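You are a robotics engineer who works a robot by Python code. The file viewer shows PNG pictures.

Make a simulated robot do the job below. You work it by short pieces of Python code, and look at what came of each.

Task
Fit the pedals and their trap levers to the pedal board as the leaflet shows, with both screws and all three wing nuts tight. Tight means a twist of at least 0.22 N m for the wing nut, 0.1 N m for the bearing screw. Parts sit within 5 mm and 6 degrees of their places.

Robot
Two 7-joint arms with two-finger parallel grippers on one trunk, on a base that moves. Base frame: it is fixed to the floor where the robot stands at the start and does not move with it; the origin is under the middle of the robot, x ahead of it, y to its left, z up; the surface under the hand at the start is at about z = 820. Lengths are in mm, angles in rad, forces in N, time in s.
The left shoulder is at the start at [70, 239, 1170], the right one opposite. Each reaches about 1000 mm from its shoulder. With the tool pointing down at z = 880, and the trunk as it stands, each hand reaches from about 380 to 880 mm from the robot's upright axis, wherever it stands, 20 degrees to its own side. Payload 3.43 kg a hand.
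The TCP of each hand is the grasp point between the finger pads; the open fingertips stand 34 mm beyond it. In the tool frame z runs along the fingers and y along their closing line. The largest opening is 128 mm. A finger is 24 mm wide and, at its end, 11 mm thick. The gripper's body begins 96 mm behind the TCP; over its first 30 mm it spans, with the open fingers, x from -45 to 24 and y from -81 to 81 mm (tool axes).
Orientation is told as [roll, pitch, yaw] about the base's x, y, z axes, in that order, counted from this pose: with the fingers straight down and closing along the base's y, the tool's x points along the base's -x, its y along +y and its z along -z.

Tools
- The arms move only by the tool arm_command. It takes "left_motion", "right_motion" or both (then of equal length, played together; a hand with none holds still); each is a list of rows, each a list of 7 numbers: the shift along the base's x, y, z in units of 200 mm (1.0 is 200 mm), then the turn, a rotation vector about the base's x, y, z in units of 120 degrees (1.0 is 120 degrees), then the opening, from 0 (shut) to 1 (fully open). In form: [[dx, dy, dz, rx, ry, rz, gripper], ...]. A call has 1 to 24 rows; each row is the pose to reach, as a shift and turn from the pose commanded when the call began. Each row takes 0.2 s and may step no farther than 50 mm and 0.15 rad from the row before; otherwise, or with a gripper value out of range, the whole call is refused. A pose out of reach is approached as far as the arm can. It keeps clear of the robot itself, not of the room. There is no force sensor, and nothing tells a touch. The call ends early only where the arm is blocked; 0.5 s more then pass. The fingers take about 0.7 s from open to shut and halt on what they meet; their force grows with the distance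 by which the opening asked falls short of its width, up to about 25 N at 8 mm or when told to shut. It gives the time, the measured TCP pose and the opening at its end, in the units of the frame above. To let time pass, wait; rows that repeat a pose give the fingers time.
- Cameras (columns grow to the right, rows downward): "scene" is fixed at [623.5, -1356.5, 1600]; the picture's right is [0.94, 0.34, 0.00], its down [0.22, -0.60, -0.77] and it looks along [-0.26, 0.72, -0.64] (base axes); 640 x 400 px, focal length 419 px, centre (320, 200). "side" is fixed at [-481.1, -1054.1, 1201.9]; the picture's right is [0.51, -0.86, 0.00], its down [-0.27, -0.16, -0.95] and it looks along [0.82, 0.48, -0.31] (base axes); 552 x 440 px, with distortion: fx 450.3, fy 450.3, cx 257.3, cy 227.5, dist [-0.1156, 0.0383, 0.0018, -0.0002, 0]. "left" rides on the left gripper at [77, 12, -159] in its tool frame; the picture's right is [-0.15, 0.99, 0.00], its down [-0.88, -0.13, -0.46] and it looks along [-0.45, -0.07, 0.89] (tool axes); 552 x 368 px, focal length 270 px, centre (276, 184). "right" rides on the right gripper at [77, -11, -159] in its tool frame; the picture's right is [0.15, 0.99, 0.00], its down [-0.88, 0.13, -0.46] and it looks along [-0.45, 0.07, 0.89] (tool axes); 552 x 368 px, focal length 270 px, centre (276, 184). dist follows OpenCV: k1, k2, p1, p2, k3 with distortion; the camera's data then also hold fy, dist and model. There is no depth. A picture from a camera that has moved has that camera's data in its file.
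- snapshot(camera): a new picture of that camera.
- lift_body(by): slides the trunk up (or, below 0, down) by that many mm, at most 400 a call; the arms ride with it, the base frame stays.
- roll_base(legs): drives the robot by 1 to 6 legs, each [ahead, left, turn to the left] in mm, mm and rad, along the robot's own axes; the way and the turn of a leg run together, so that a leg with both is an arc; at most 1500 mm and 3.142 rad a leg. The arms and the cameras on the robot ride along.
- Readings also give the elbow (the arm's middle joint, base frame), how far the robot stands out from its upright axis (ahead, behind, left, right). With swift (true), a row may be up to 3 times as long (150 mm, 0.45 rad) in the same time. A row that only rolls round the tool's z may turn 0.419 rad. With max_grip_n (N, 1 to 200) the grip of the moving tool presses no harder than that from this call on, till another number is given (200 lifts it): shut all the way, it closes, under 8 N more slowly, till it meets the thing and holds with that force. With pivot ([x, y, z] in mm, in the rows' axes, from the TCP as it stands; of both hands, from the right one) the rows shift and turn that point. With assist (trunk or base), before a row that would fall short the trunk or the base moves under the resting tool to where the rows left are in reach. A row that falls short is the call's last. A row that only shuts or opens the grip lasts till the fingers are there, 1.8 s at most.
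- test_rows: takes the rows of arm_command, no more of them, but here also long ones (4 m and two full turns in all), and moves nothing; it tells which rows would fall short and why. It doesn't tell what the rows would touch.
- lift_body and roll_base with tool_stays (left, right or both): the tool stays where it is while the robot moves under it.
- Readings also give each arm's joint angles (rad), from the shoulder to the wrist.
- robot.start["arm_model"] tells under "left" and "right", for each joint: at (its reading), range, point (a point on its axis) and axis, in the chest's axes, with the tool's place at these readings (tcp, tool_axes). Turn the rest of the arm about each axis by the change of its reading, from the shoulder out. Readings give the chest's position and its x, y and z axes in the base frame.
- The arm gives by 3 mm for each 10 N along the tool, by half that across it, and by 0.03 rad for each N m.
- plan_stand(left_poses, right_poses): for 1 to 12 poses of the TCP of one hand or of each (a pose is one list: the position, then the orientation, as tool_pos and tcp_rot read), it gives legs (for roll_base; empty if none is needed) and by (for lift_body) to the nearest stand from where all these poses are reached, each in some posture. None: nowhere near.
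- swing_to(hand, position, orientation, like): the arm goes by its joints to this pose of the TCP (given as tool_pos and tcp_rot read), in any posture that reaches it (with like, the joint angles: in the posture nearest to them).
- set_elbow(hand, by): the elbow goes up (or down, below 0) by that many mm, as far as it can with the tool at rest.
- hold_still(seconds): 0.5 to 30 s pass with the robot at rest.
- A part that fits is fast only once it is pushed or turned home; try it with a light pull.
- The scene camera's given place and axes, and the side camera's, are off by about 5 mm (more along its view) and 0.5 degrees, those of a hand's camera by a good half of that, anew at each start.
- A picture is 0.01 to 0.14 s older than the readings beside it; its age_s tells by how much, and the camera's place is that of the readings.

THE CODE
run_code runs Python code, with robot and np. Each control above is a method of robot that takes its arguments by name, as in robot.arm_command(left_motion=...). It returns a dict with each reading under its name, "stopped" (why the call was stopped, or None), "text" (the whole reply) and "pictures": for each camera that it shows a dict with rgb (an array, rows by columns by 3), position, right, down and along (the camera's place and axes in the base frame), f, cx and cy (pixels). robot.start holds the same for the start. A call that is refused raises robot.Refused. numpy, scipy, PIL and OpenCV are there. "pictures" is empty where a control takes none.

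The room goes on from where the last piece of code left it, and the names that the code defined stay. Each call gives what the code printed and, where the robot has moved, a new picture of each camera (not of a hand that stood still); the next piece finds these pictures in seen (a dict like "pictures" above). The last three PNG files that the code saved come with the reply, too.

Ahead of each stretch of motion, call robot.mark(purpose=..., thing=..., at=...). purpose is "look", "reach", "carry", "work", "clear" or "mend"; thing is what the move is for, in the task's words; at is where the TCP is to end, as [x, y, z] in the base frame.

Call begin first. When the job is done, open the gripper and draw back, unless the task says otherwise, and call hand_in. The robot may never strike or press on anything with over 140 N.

Request:
begin()

```text
The code runs in /workdir/runs/start0.
time: 0.0
left_tool_pos: [522.0, -8.0, 1145.4]
left_tcp_rot: [0.001, 0.0, 0.002]
left_grip_width: 128.1
left_joint angles: [1.894, 0.264, -1.405, 1.716, -1.223, 1.763, -1.627]
left_elbow: [467.8, 318.7, 1310.8]
right_tool_pos: [77.7, -570.1, 1133.2]
right_tcp_rot: [0.003, 0.003, 0.001]
right_grip_width: 128.1
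right_joint angles: [2.087, 0.438, 0.977, 2.285, 0.997, 1.517, 0.293]
right_elbow: [386.4, -443.9, 1373.3]
trunk travel left (down, up): [-650.0, 290.0]
robot x, y, heading: [-2.4, -0.6, 0.002]
stands out: [577.0, 299.0, 383.0, 652.0]
chest position: [4.3, -1.8, 1169.2]
chest axes: [[1.0, 0.0, -0.0034], [0.0, 1.0, 0.0014], [0.0034, -0.0014, 1.0]]
at 0 s; pictures: scene, right, left, side
```

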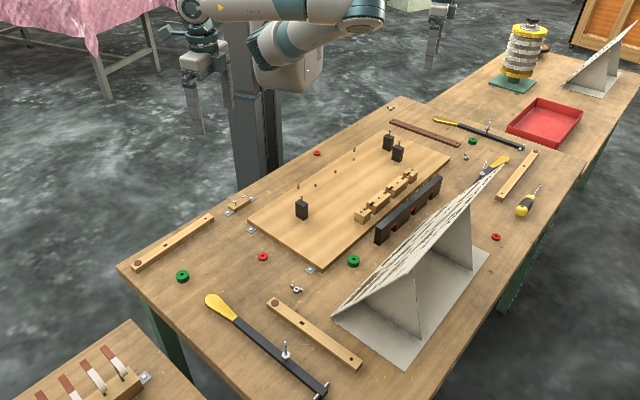

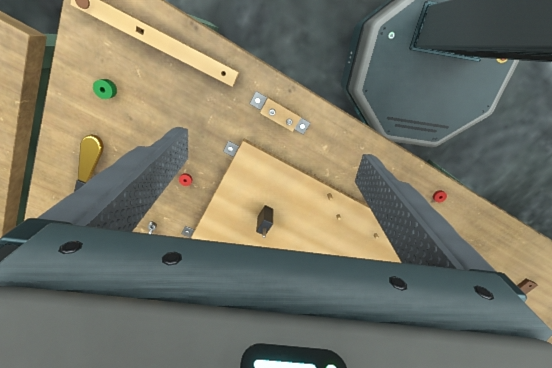

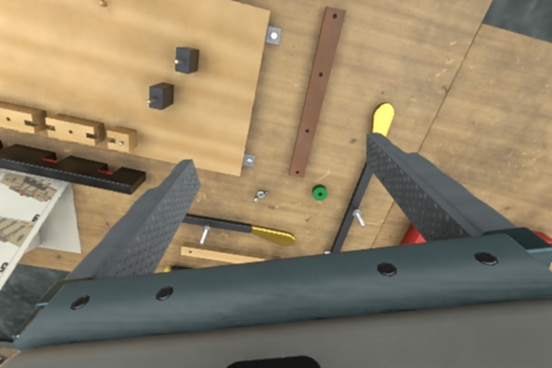

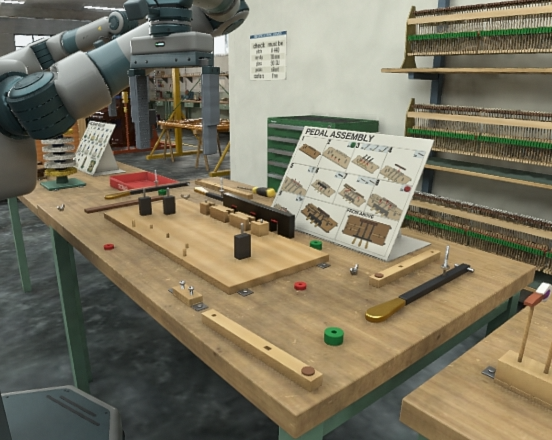

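```python
from PIL import Image
import cv2, os, json
print(os.getcwd())
P=robot.start['pictures']
for k,v in P.items():
    print(k,{a:(b if a!='rgb' else b.shape) for a,b in v.items()})
print({k:v for k,v in robot.start.items() if k not in('pictures','text')})
def save(img,name,box=None,s=3):
    if box: img=img[box[1]:box[3],box[0]:box[2]]
    im=cv2.resize(img,None,fx=s,fy=s,interpolation=cv2.INTER_CUBIC)
    Image.fromarray(im).save(name)
save(P['side']['rgb'],'a.png',(265,115,445,270),7)
save(P['scene']['rgb'],'b.png',None,3)
save(P['side']['rgb'],'c.png',None,3)
```

```text
/workdir/runs/start0
scene {'position': array([  623.5, -1356.5,  1600. ]), 'right': array([0.9419, 0.3358, 0.    ]), 'down': array([ 0.2153, -0.6039, -0.7674]), 'along': array([-0.2577,  0.7229, -0.6411]), 'f': 419.4, 'cx': 320.0, 'cy': 200.0, 'age_s': 0.09, 'rgb': (400, 640, 3)}
right {'position': array([   1.9, -583. , 1291.4]), 'right': array([-0.1471,  0.9891,  0.0012]), 'down': array([0.8806, 0.1303, 0.4554]), 'along': array([ 0.4504,  0.068 , -0.8902]), 'f': 270.1, 'cx': 276.0, 'cy': 184.0, 'age_s': 0.107, 'rgb': (368, 552, 3)}
left {'position': array([ 445.9,    2.5, 1304.3]), 'right': array([1.453e-01, 9.894e-01, 7.000e-04]), 'down': array([ 0.881 , -0.1296,  0.4551]), 'along': array([ 0.4503, -0.0654, -0.8905]), 'f': 270.1, 'cx': 276.0, 'cy': 184.0, 'age_s': 0.119, 'rgb': (368, 552, 3)}
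side {'position': array([ -481.1, -1054.1,  1201.9]), 'right': array([ 0.5052, -0.863 ,  0.    ]), 'down': array([-0.2681, -0.1569, -0.9505]), 'along': array([ 0.8203,  0.4802, -0.3106]), 'f': 450.3, 'cx': 257.3, 'cy': 227.5, 'fy': 450.3, 'dist': array([-0.1156,  0.0383,  0.0018, -0.0002,  0.    ]), 'model': 'radial', 'age_s': 0.102, 'rgb': (440, 552, 3)}
{'stopped': None, 'time': 0.0, 'left_tool_pos': [522.0, -8.0, 1145.4], 'left_tcp_rot': [0.001, 0.0, 0.002], 'left_grip_width': 128.1, 'left_joint angles': [1.894, 0.264, -1.405, 1.716, -1.223, 1.763, -1.627], 'left_elbow': [467.8, 318.7, 1310.8], 'right_tool_pos': [77.7, -570.1, 1133.2], 'right_tcp_rot': [0.003, 0.003, 0.001], 'right_grip_width': 128.1, 'right_joint angles': [2.087, 0.438, 0.977, 2.285, 0.997, 1.517, 0.293], 'right_elbow': [386.4, -443.9, 1373.3], 'trunk travel left (down, up)': [-650.0, 290.0], 'robot x, y, heading': [-2.4, -0.6, 0.002], 'stands out': [577.0, 299.0, 383.0, 652.0], 'chest position': [4.3, -1.8, 1169.2], 'chest axes': [[1.0, 0.0, -0.0034], [0.0, 1.0, 0.0014], [0.0034, -0.0014, 1.0]], 'arm_model': {'left': {'at': [1.89351, 0.26285, -1.40429, 1.71583, -1.22278, 1.76296, -1.62717], 'range': [[-1.15192, 2.96706], [-0.40143, 2.56563], [-2.56563, 2.56563], [0.03491, 2.51327], [-2.86234, 2.86234], [-2.00713, 2.00713], [-3.00197, 3.00197]], 'point': [[66.0, 165.0, 0.4], [66.0, 241.1, 0.2], [183.5, 274.5, 40.0], [464.0, 321.5, 140.5], [500.4, 219.9, 172.4], [513.1, -4.3, 216.6], [513.5, -4.4, 161.6]], 'axis': [[0.0, -1.0, 0.0014], [-0.3204, 0.0013, 0.9473], [-0.9148, -0.2602, -0.309], [0.3568, -0.1613, -0.9202], [-0.0553, 0.9796, -0.1932], [0.9983, 0.0576, 0.0063], [-0.0064, 0.0019, 1.0]], 'slides': [False, False, False, False, False, False, False], 'tcp': [514.6, -4.8, -19.3], 'tool_axes': [[-1.0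, -0.0013, -0.0064], [-0.0013, 1.0, -0.0019], [0.0064, -0.0019, -1.0]]}, 'right': {'at': [2.08724, 0.43808, 0.97721, 2.28533, 0.99711, 1.51617, 0.29374], 'range': [[-1.15192, 2.96706], [-0.40143, 2.56563], [-2.56563, 2.56563], [0.03491, 2.51327], [-2.86234, 2.86234], [-2.00713, 2.00713], [-3.00197, 3.00197]], 'point': [[66.0, -161.6, 0.8], [66.0, -237.8, 0.9], [167.0, -292.2, 58.8], [383.6, -443.7, 204.1], [287.6, -501.4, 215.4], [68.9, -567.5, 201.8], [69.2, -567.6, 146.8]], 'axis': [[0.0, -1.0, 0.0014], [0.4968, -0.0012, -0.8679], [0.7859, -0.4236, 0.4505], [0.2058, -0.5077, -0.8366], [-0.9555, -0.289, -0.0597], [0.2893, -0.9572, 0.0034], [0.0058, -0.0018, -1.0]], 'slides': [False, False, False, False, False, False, False], 'tcp': [70.3, -567.9, -34.2], 'tool_axes': [[-1.0, 0.0001, -0.0058], [0.0001, 1.0, -0.0018], [0.0058, -0.0018, -1.0]]}}}
at 0 s; pictures: a.png, b.png, c.png
```

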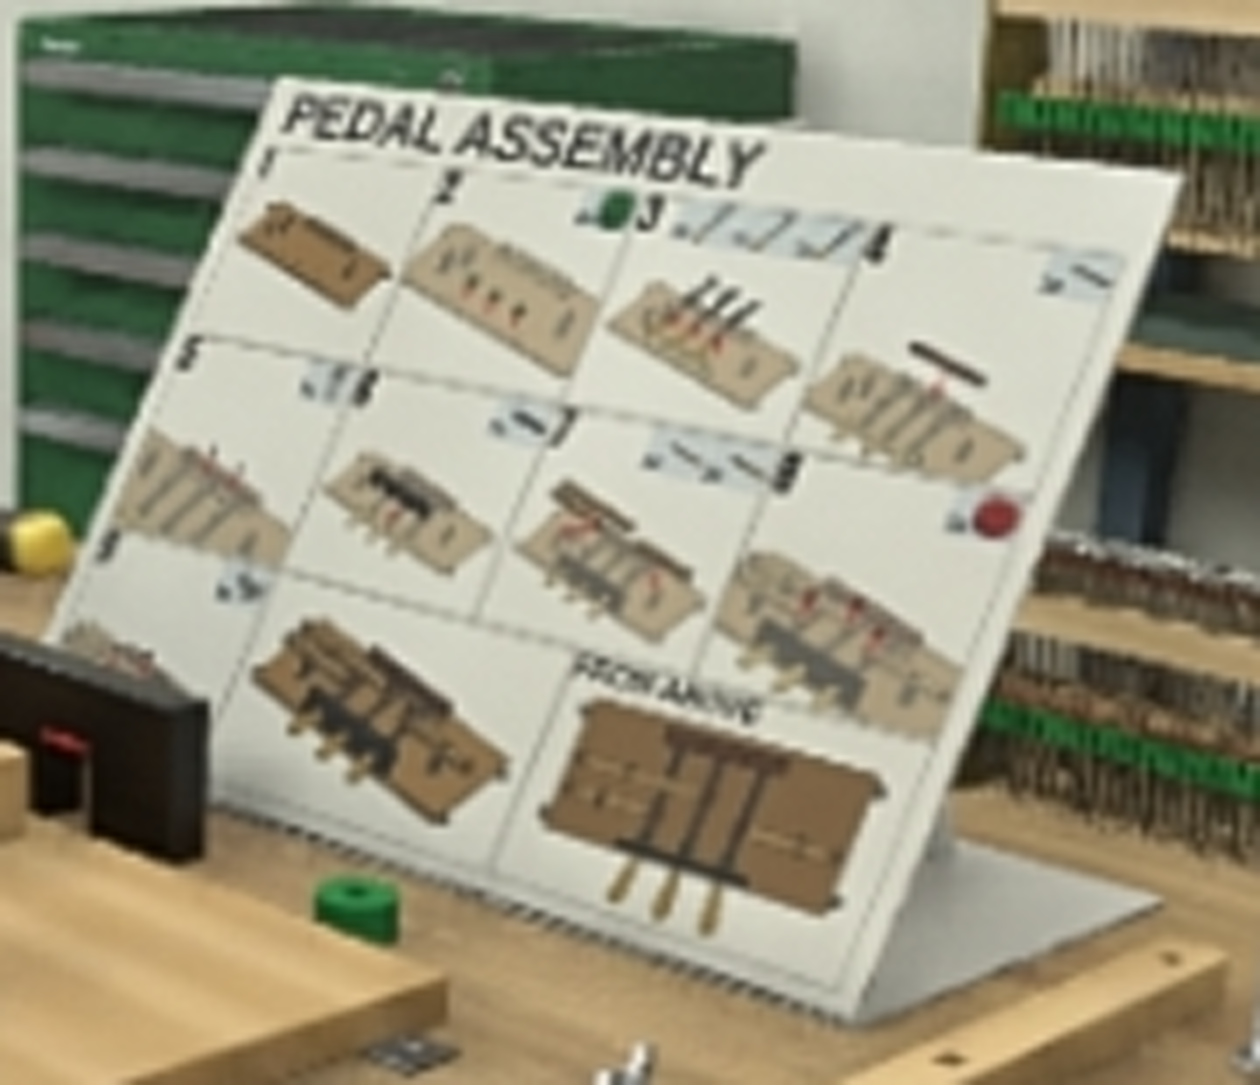

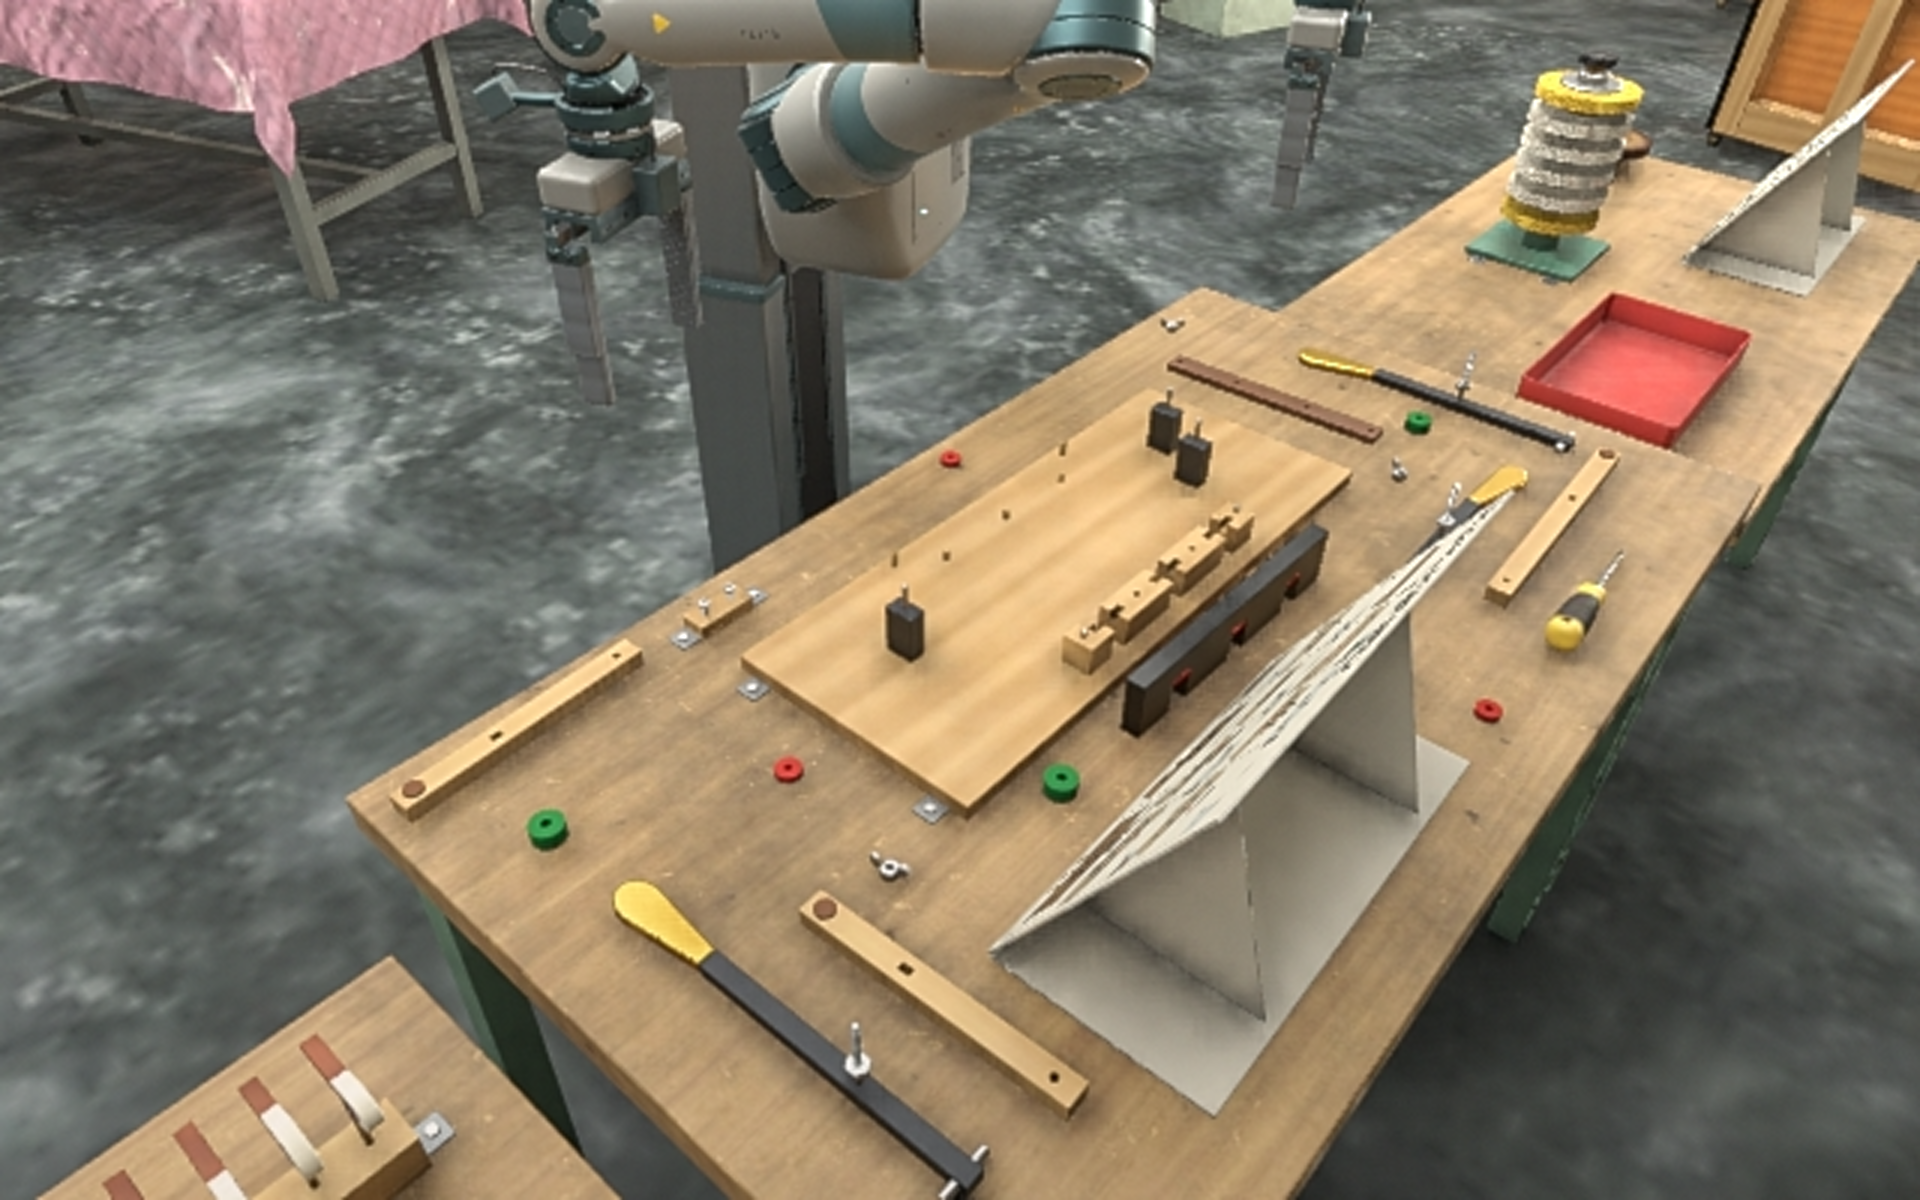

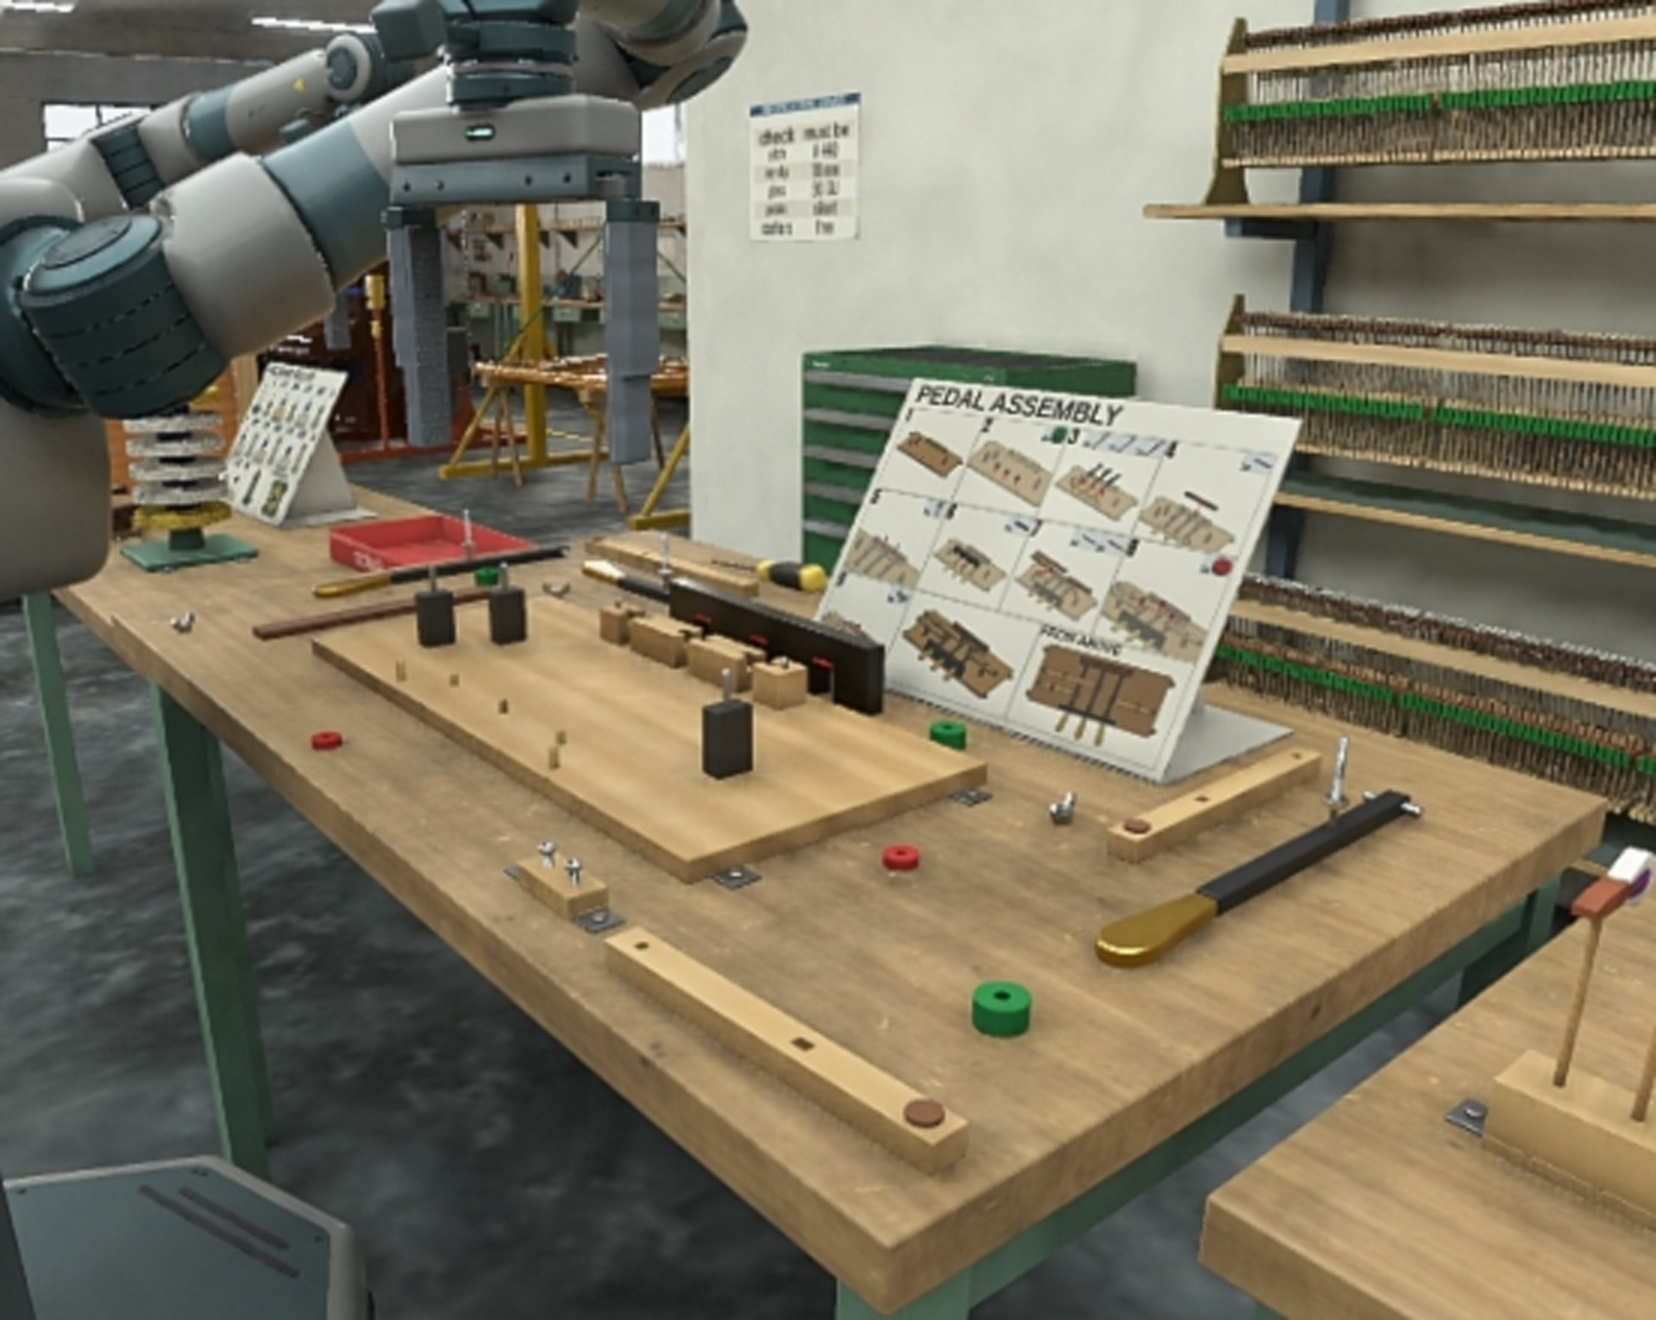

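```python
save(P['left']['rgb'],'a.png',None,3)
save(P['right']['rgb'],'b.png',None,3)
```

```text
at 0 s; pictures: a.png, b.png
```

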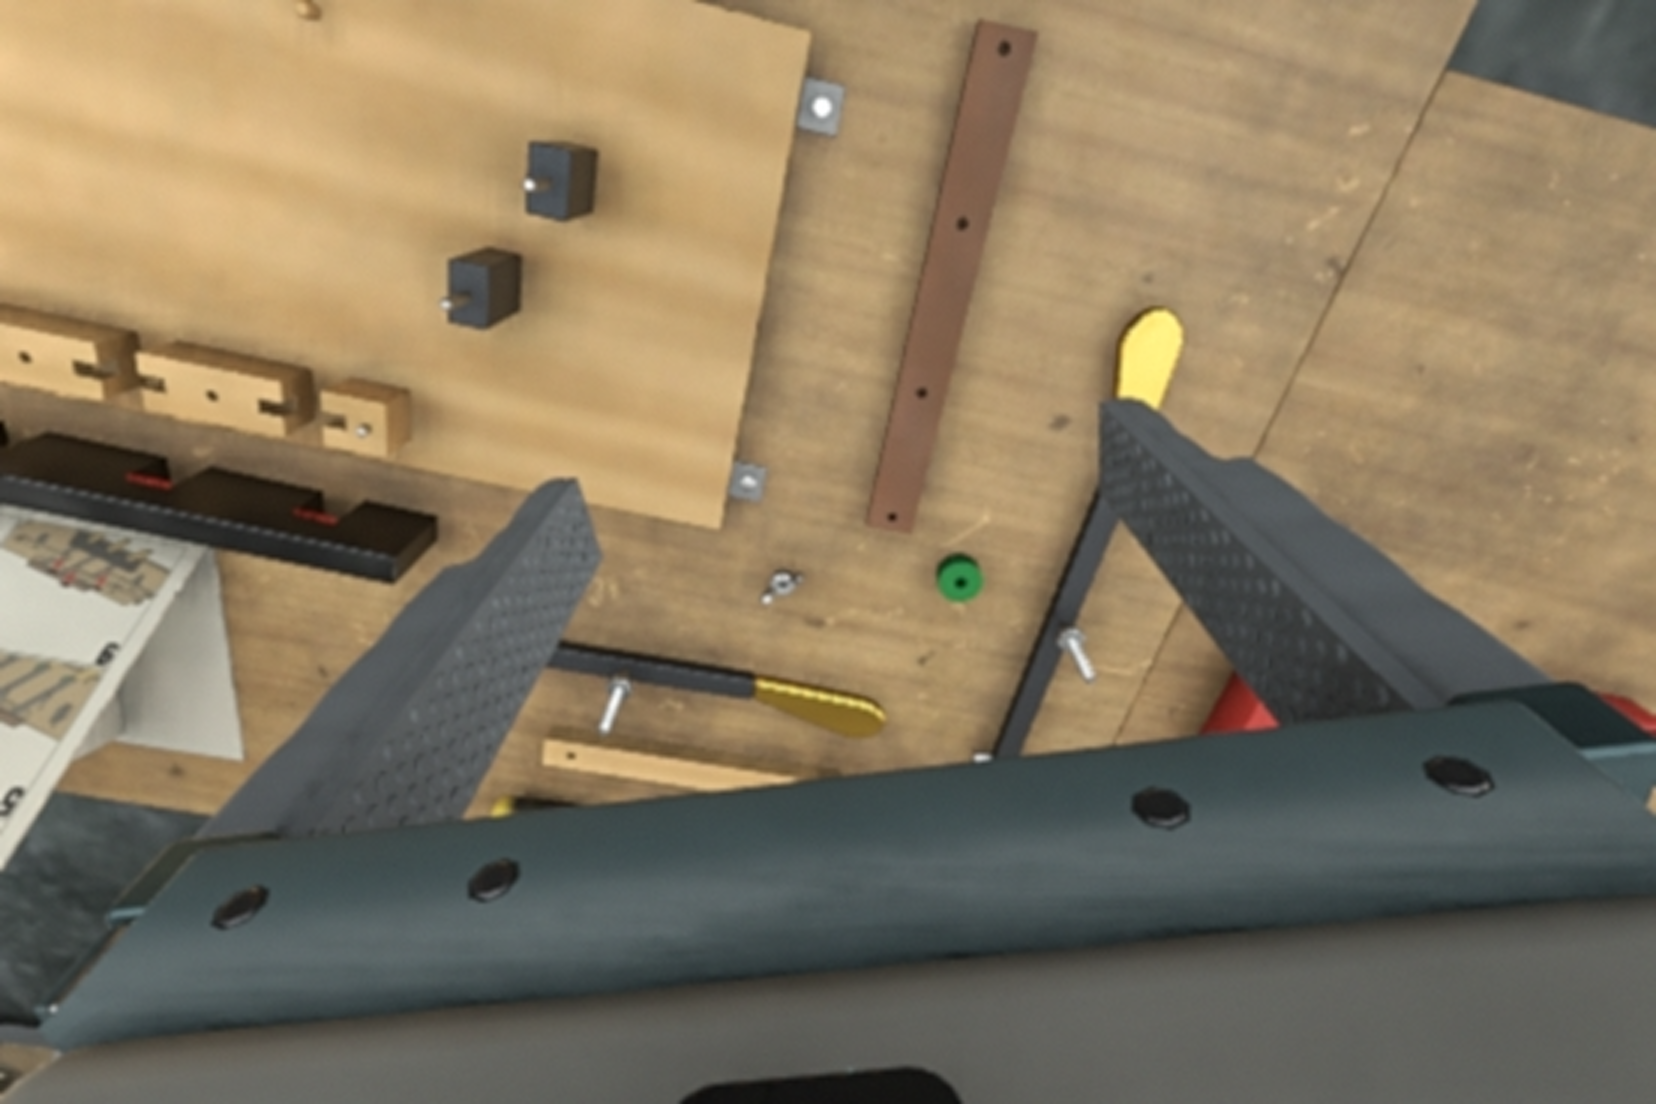

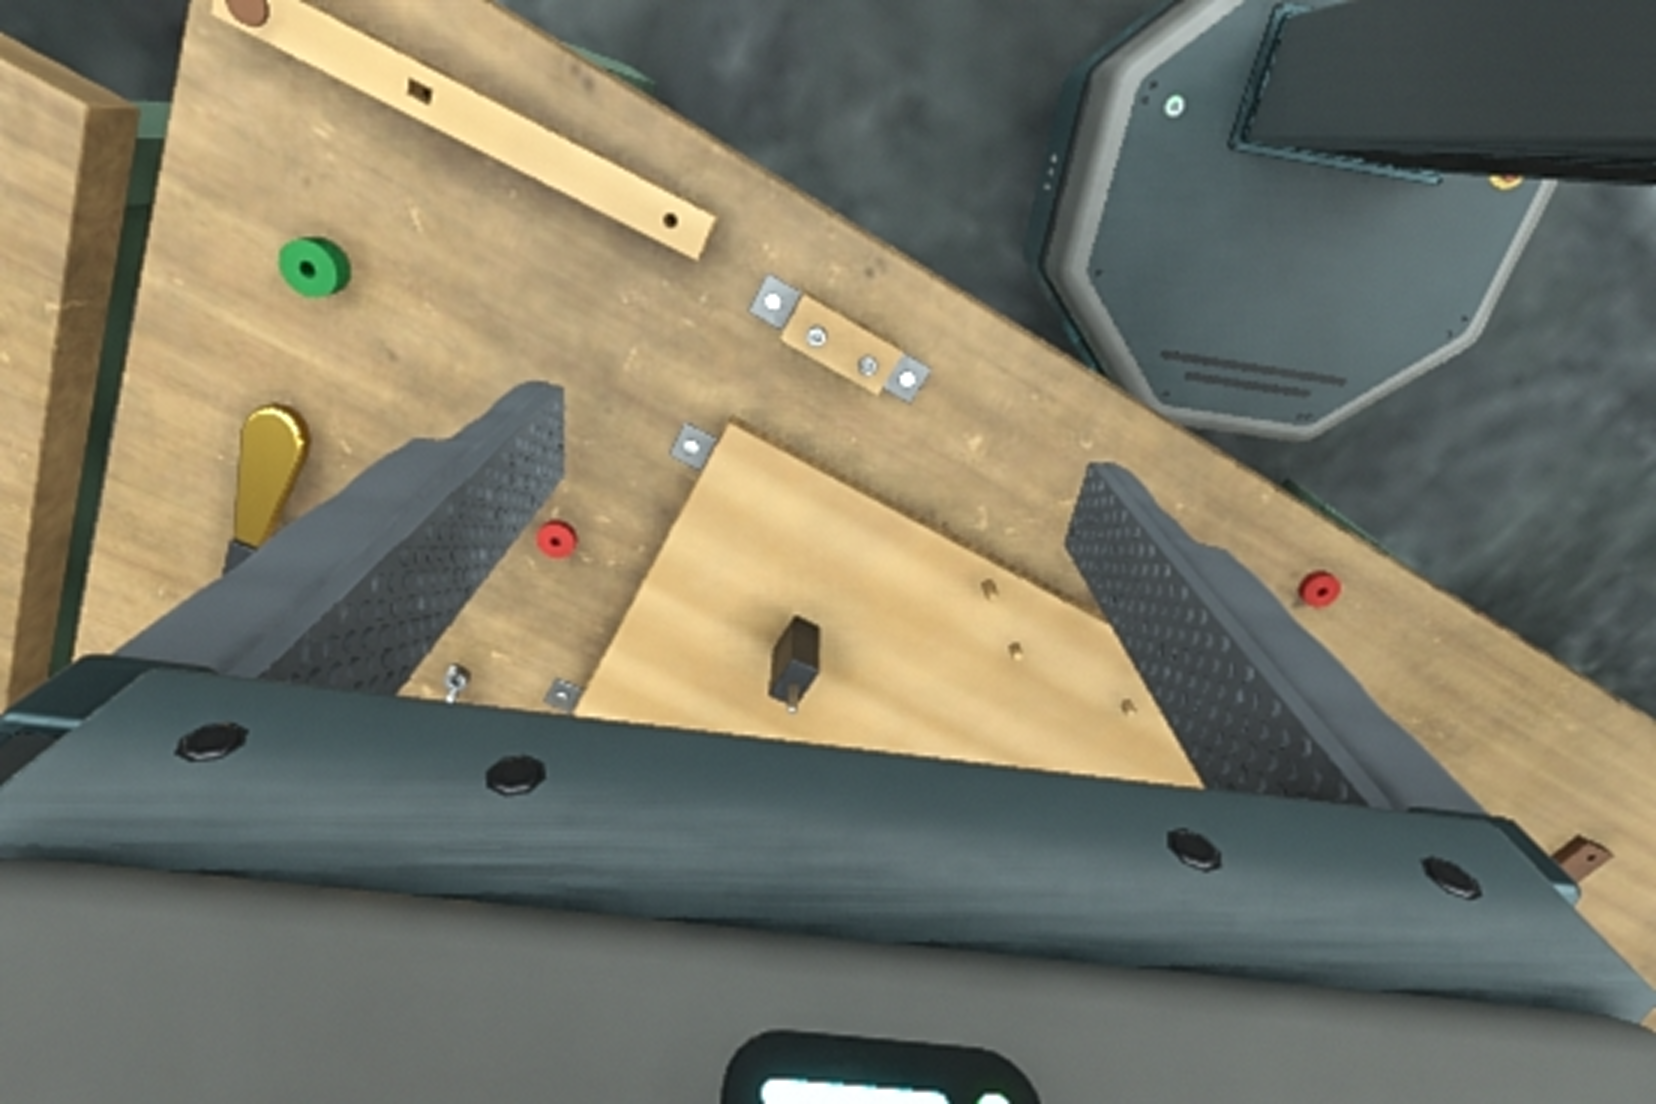

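```python
from scipy.spatial.transform import Rotation as Rot
from scipy.optimize import least_squares
def camR(c):
    R=np.array([c['right'],c['down'],c['along']],float)
    u,_,vt=np.linalg.svd(R); return u@vt
def proj(c,X):
    X=np.atleast_2d(np.array(X,float))
    q=(X-c['position'])@camR(c).T
    x=q[:,0]/q[:,2]; y=q[:,1]/q[:,2]
    if 'dist' in c:
        k1,k2,p1,p2,k3=c['dist']; r2=x*x+y*y
        g=1+k1*r2+k2*r2*r2+k3*r2**3
        x,y=x*g+2*p1*x*y+p2*(r2+2*x*x), y*g+p1*(r2+2*y*y)+2*p2*x*y
    return np.stack([c['f']*x+c['cx'],c['f']*y+c['cy']],1)
def ray(c,uv):
    x=(uv[0]-c['cx'])/c['f']; y=(uv[1]-c['cy'])/c['f']
    if 'dist' in c:
        K=np.eye(3)
        x,y=cv2.undistortPoints(np.array([[[x,y]]],float),K,np.array(c['dist'],float))[0,0]
    d=camR(c).T@np.array([x,y,1.]); return d/np.linalg.norm(d)
def onz(c,uv,z):
    d=ray(c,uv); return c['position']+d*(z-c['position'][2])/d[2]
def tri(obs):
    A=np.zeros((3,3));b=np.zeros(3)
    for c,uv in obs:
        d=ray(c,uv); M=np.eye(3)-np.outer(d,d); A+=M; b+=M@c['position']
    X=np.linalg.solve(A,b)
    return X,[np.round(proj(c,X)[0]-uv,1).tolist() for c,uv in obs]
np.set_printoptions(precision=1,suppress=True,linewidth=160)
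t3=lambda u,v:((u+.5)/3,(v+.5)/3)
S,D,L,Rr=P['scene'],P['side'],P['left'],P['right']
print(tri([(S,t3(742,657)),(D,t3(690,865)),(Rr,t3(732,421))]))
print(tri([(S,t3(968,806)),(D,t3(987,763))]))
print(tri([(S,t3(1352,470)),(L,t3(721,528))]))
print(tri([(S,t3(752,687)),(D,t3(736,874)),(Rr,t3(691,446))]))
print(tri([(S,t3(547,822)),(D,t3(1002,996)),(Rr,t3(307,268))]))
print(tri([(S,t3(1418,417)),(D,t3(487,570)),(L,t3(961,582))]))
print(tri([(S,t3(950,457)),(D,t3(326,737)),(Rr,t3(1322,592))]))
print(tri([(S,t3(348,800)),(D,t3(888,1250))]))
```

```text
(array([ 156.2, -621.2,  827.4]), [[1.9, -1.5], [-0.2, 1.2], [-2.5, -1.7]])
(array([ 406.1, -723.7,  830.8]), [[0.4, -1.6], [1.2, 1.3]])
(array([ 653.6, -103.1,  813.9]), [[3.5, -0.8], [-2.1, -5.5]])
(array([ 177.4, -644.3,  818.1]), [[2.1, -1.8], [0.8, 1.1], [-1.8, -2.4]])
(array([ 103. , -852.4,  832.2]), [[1.6, -1.0], [1.3, 0.8], [-1.1, -1.7]])
(array([715.7,  47.2, 818.7]), [[4.1, -3.3], [-0.2, 1.8], [-3.8, -4.8]])
(array([ 215.4, -226.3,  819.9]), [[1.7, -3.1], [0.2, 0.8], [-4.4, -3.6]])
(array([ -78.4, -875.9,  814.7]), [[0.7, -1.2], [2.0, 1.9]])
at 0 s; pictures: none, as the robot has not moved
```

```python
TH=np.radians(-22.0)
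def frame(th):
    return np.array([[np.cos(th),-np.sin(th),0],[np.sin(th),np.cos(th),0],[0,0,1]])
RT=frame(TH)
def W(u,v,z): return RT@np.array([u,v,z],float)
def T(X): return np.array(X)@RT
def topview(c,z,ur=(220,980),vr=(-900,420),s=1.4,grid=100):
    # image: right = -v, up = +u
    us=np.arange(ur[1],ur[0],-1/s); vs=np.arange(vr[1],vr[0],-1/s)
    V,U=np.meshgrid(vs,us)
    X=np.stack([U.ravel(),V.ravel(),np.full(U.size,z)],1)@RT.T
    p=proj(c,X)-0.5
    bad=((X-c['position'])@camR(c)[2])<=0
    p[bad]=-10
    im=cv2.remap(c['rgb'],p[:,0].reshape(U.shape).astype('f'),p[:,1].reshape(U.shape).astype('f'),cv2.INTER_CUBIC)
    im=np.ascontiguousarray(im)
    if grid:
        for u in np.arange(np.ceil(ur[0]/grid)*grid,ur[1],grid):
            y=int(round((ur[1]-u)*s)); im[y:y+1,::4]=(0,255,255); cv2.putText(im,str(int(u)),(2,y-2),0,0.45,(0,255,255),1)
        for v in np.arange(np.ceil(vr[0]/grid)*grid,vr[1],grid):
            x=int(round((vr[1]-v)*s)); im[::4,x:x+1]=(0,255,255); cv2.putText(im,str(int(v)),(x+2,12),0,0.45,(0,255,255),1)
    return im
def out(im,name): Image.fromarray(im).save(name)
out(topview(S,825),'a.png')
save(S['rgb'],'b.png',(330,90,580,260),7)
save(D['rgb'],'c.png',(40,160,310,320),6)
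```

```text
at 0 s; pictures: a.png, b.png, c.png
```

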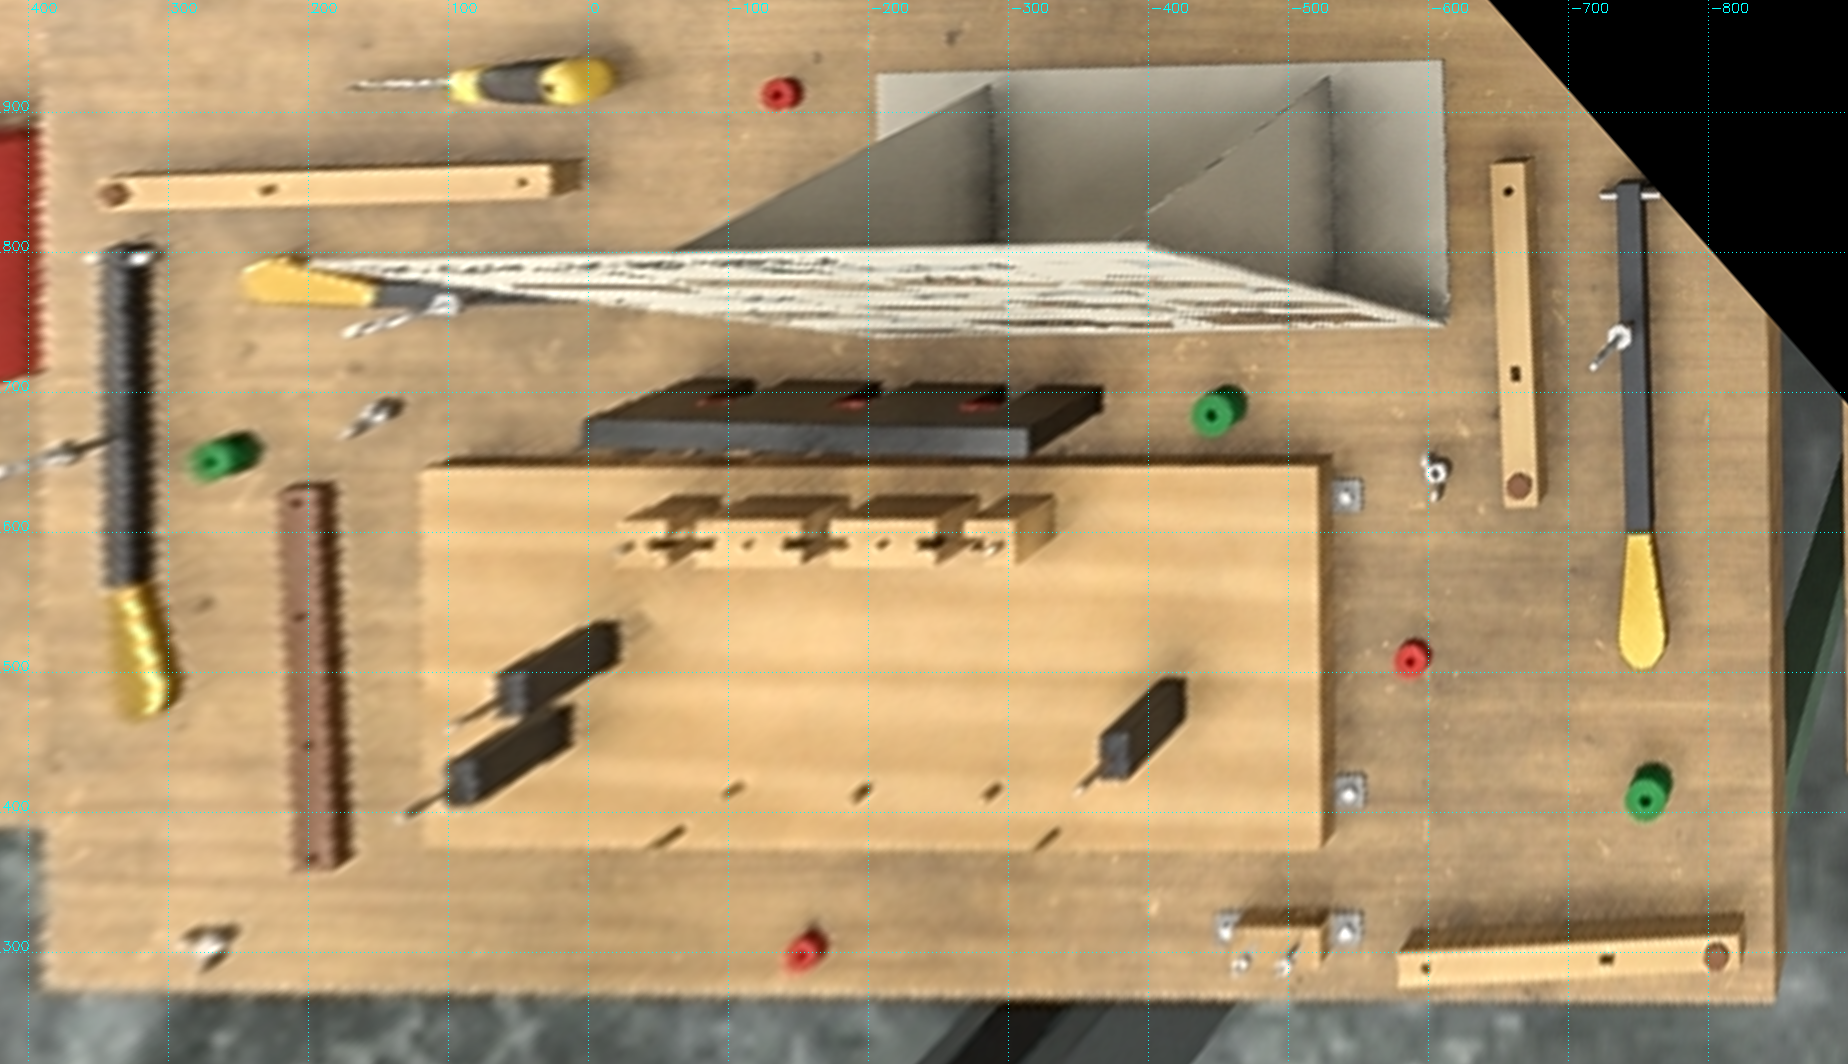

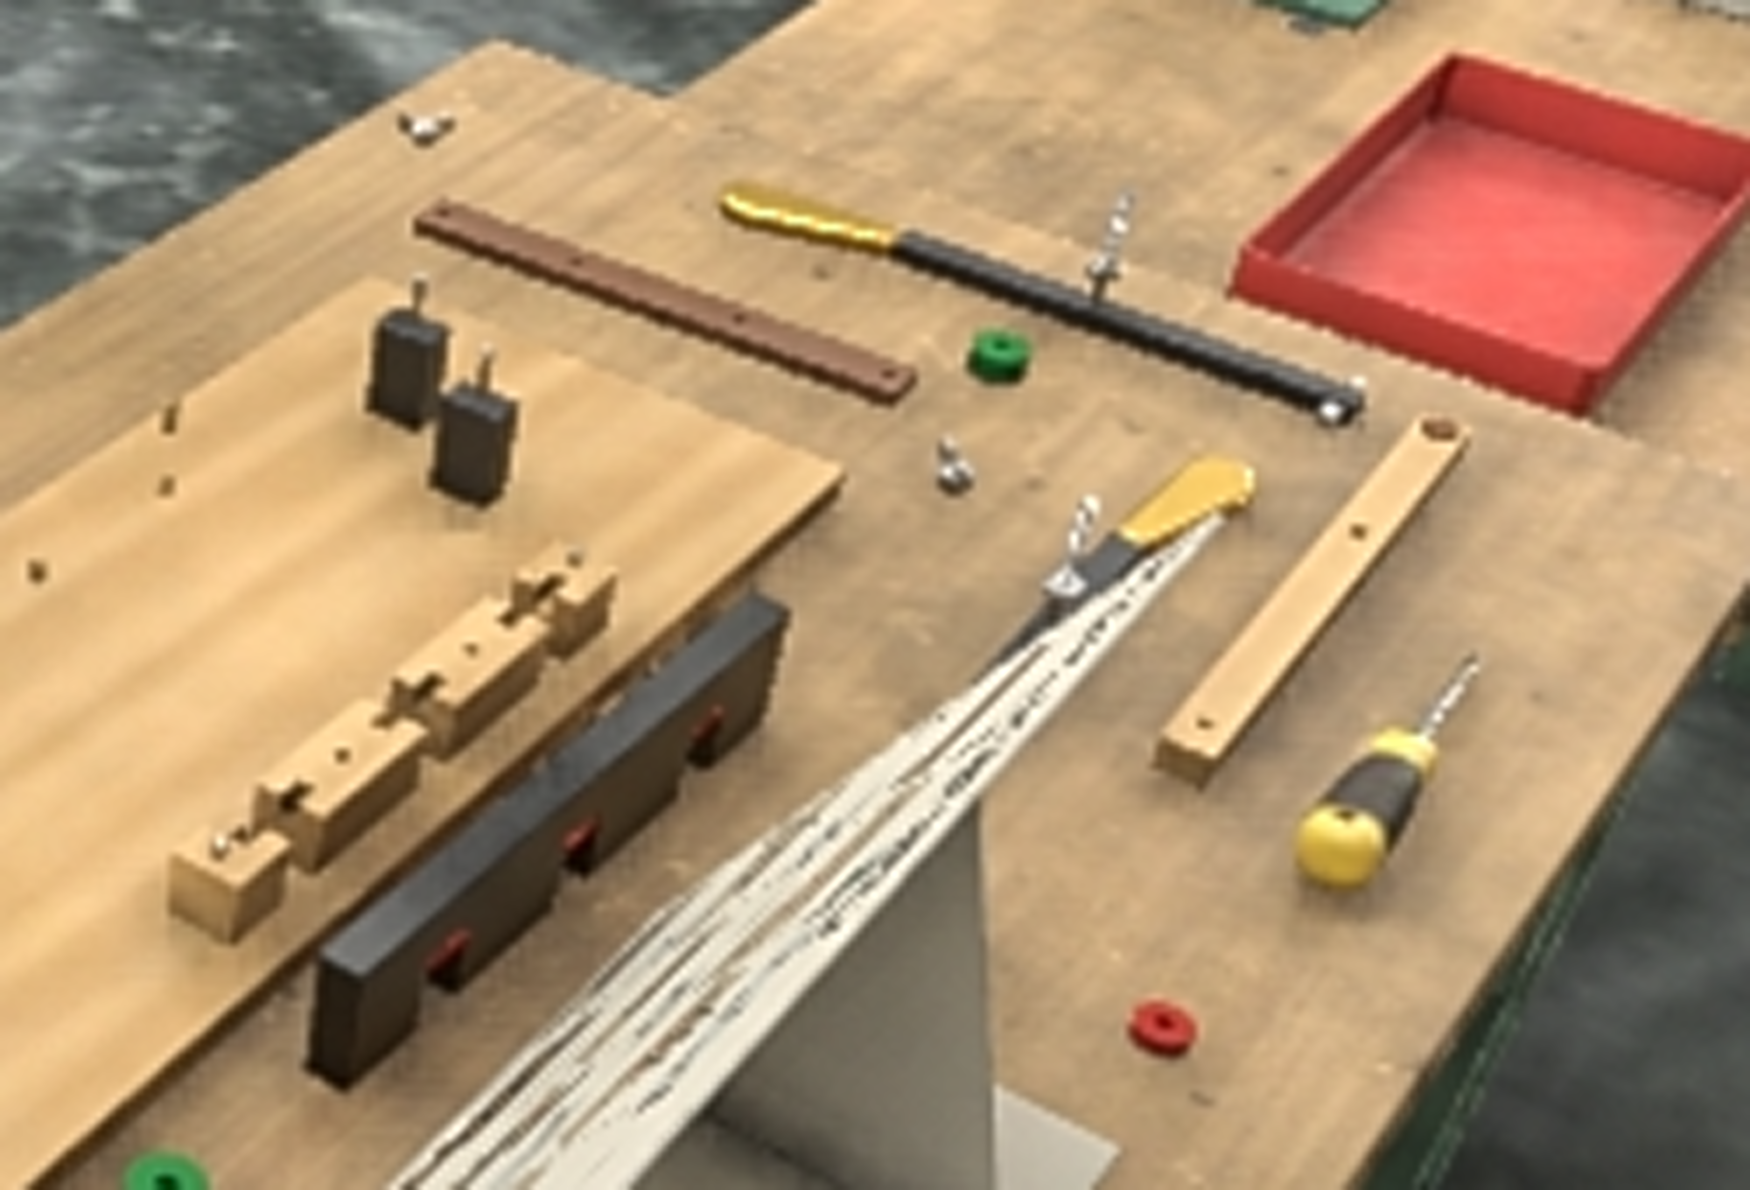

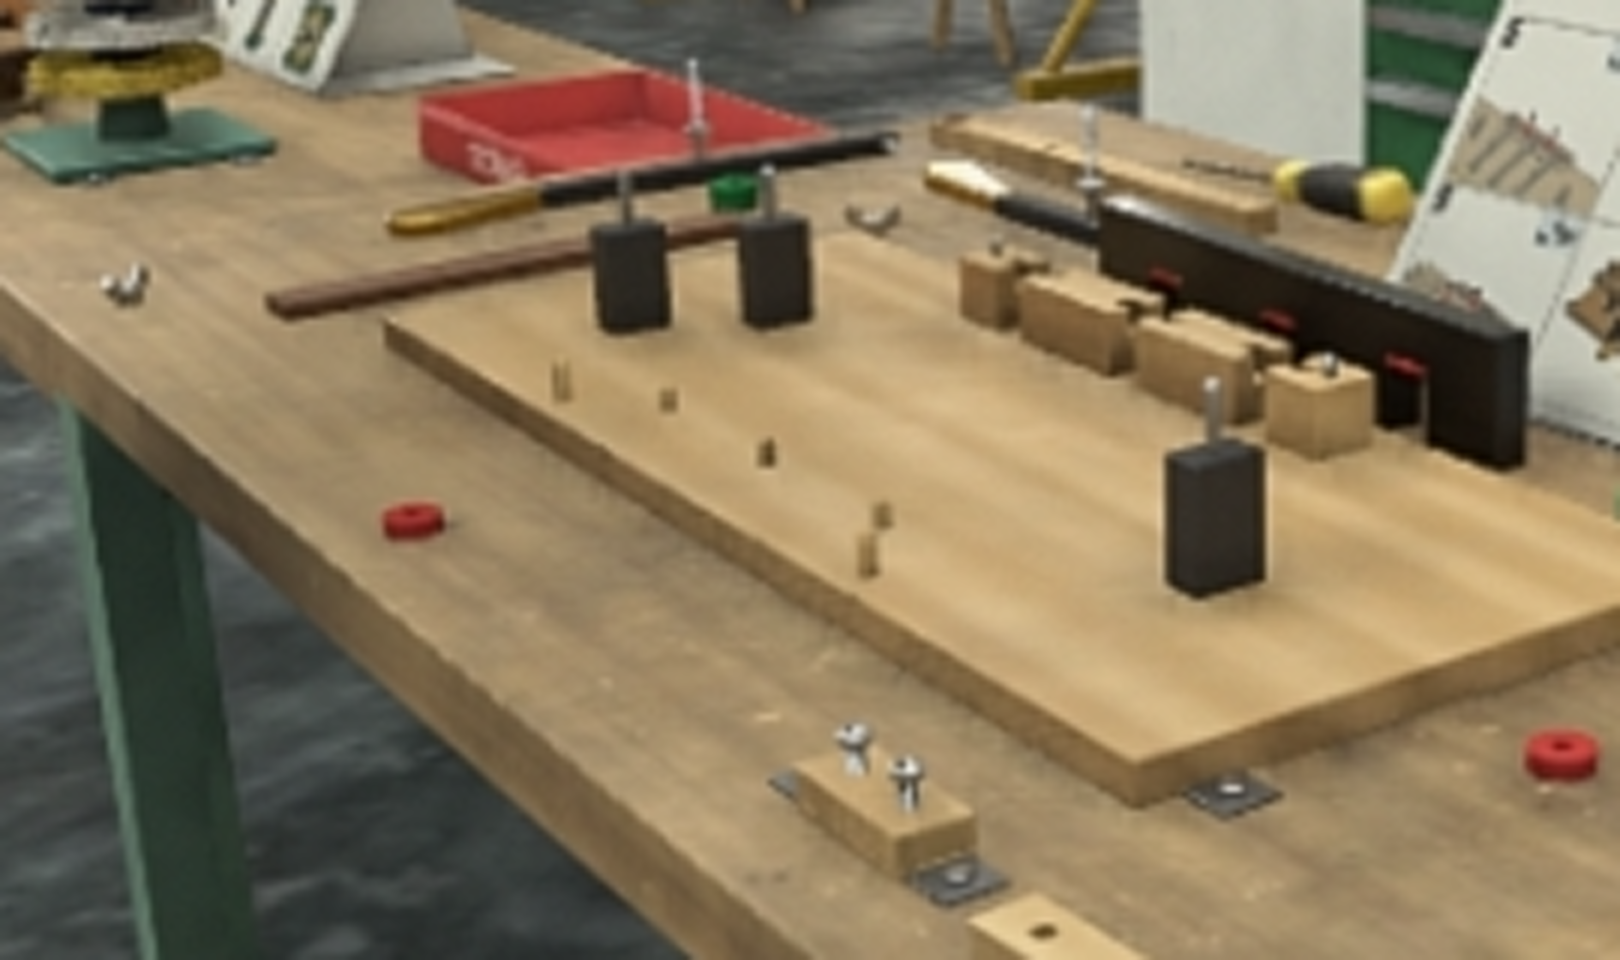

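```python
for nm,o in dict(br=[(S,t3(992,952)),(D,t3(1162,782))],tr=[(S,t3(1228,817)),(D,t3(1301,421))],tl=[(S,t3(1510,490)),(D,t3(915,379))]).items():
    X,e=tri(o); print(nm,T(X),e)
R0=np.diag([-1.,1,-1])
def rpy2R(r): return Rot.from_euler('xyz',r).as_matrix()@R0
def R2rpy(R): return Rot.from_matrix(R@R0.T).as_euler('xyz')
def Rz(a): return Rot.from_rotvec([0,0,a]).as_matrix()
def Ry(a): return Rot.from_rotvec([0,a,0]).as_matrix()
def Rx(a): return Rot.from_rotvec([a,0,0]).as_matrix()
AM=robot.start['arm_model']
def fk(side,q):
    m=AM[side]; R=np.eye(3); t=np.zeros(3); pts=[]
    for i in range(7):
        a=np.array(m['axis'][i]);a=a/np.linalg.norm(a); p=np.array(m['point'][i])
        pts.append(R@p+t)
        Ri=Rot.from_rotvec(a*(q[i]-m['at'][i])).as_matrix()
        t=R@(p-Ri@p)+t; R=R@Ri
    return R@np.array(m['tcp'])+t, R@np.array(m['tool_axes']).T, np.array(pts)
# reach probes for a stand at (u0,-200), expressed at the present stand
for u0 in (0,60):
  for side,nm,(u,v),yaw in [('left','R1',(300,-157),90),('right','R1',(300,-157),90),('left','N3',(305,270),90),('right','screw',(310,-495),90),('right','levC',(300,-690),90),('left','levA',(845,150),90),('left','R3',(915,-138),90),('left','sd',(920,40),90),('left','rail',(380,-200),90),('right','rail',(380,-200),90),('right','PR',(690,-748),180),('left','PL',(630,325),180)]:
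    pose=[u-u0,v+200,850,0,0,np.radians(yaw)]
    r=robot.plan_stand(**{side+'_poses':[pose]})
    print(u0,side,nm,r['text'].replace('\n',' ')[:150])
```

```text
br [ 746.4 -604.8  819.3] [[0.4, -1.3], [1.0, 0.8]]
tr [ 898.4 -594.5 1076.7] [[0.2, -0.9], [0.5, 0.5]]
tl [ 881.3 -183.8 1072.4] [[0.2, -2.1], [0.8, 1.3]]
0 left R1 legs: [] by: 0.0
0 right R1 legs: [] by: 0.0
0 left N3 legs: [] by: 0.0
0 right screw legs: [[-75.0, 0.0, 0.0]] by: 0.0
0 right levC legs: [] by: 0.0
0 left levA legs: [[225.0, 0.0, 0.0]] by: 0.0
0 left R3 legs: [[225.0, 0.0, 0.0], [0.0, 0.0, -0.262]] by: 0.0
0 left sd legs: [[225.0, 0.0, 0.0], [0.0, 0.0, -0.262]] by: 0.0
0 left rail legs: [] by: 0.0
0 right rail legs: [] by: 0.0
0 right PR legs: [[75.0, -75.0, 0.0]] by: 0.0
0 left PL legs: [[75.0, 0.0, 0.0]] by: 0.0
60 left R1 legs: [] by: 100.0
60 right R1 legs: [] by: 0.0
60 left N3 legs: [] by: 100.0
60 right screw legs: [] by: 200.0
60 right levC legs: [] by: 0.0
60 left levA legs: [[150.0, 0.0, 0.0]] by: 0.0
60 left R3 legs: [[225.0, 0.0, 0.0]] by: 0.0
60 left sd legs: [[225.0, 0.0, 0.0]] by: 0.0
60 left rail legs: [] by: 0.0
60 right rail legs: [] by: 0.0
60 right PR legs: [[75.0, 0.0, 0.0]] by: 0.0
60 left PL legs: [] by: 0.0
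at 0 s; pictures: scene, side
```

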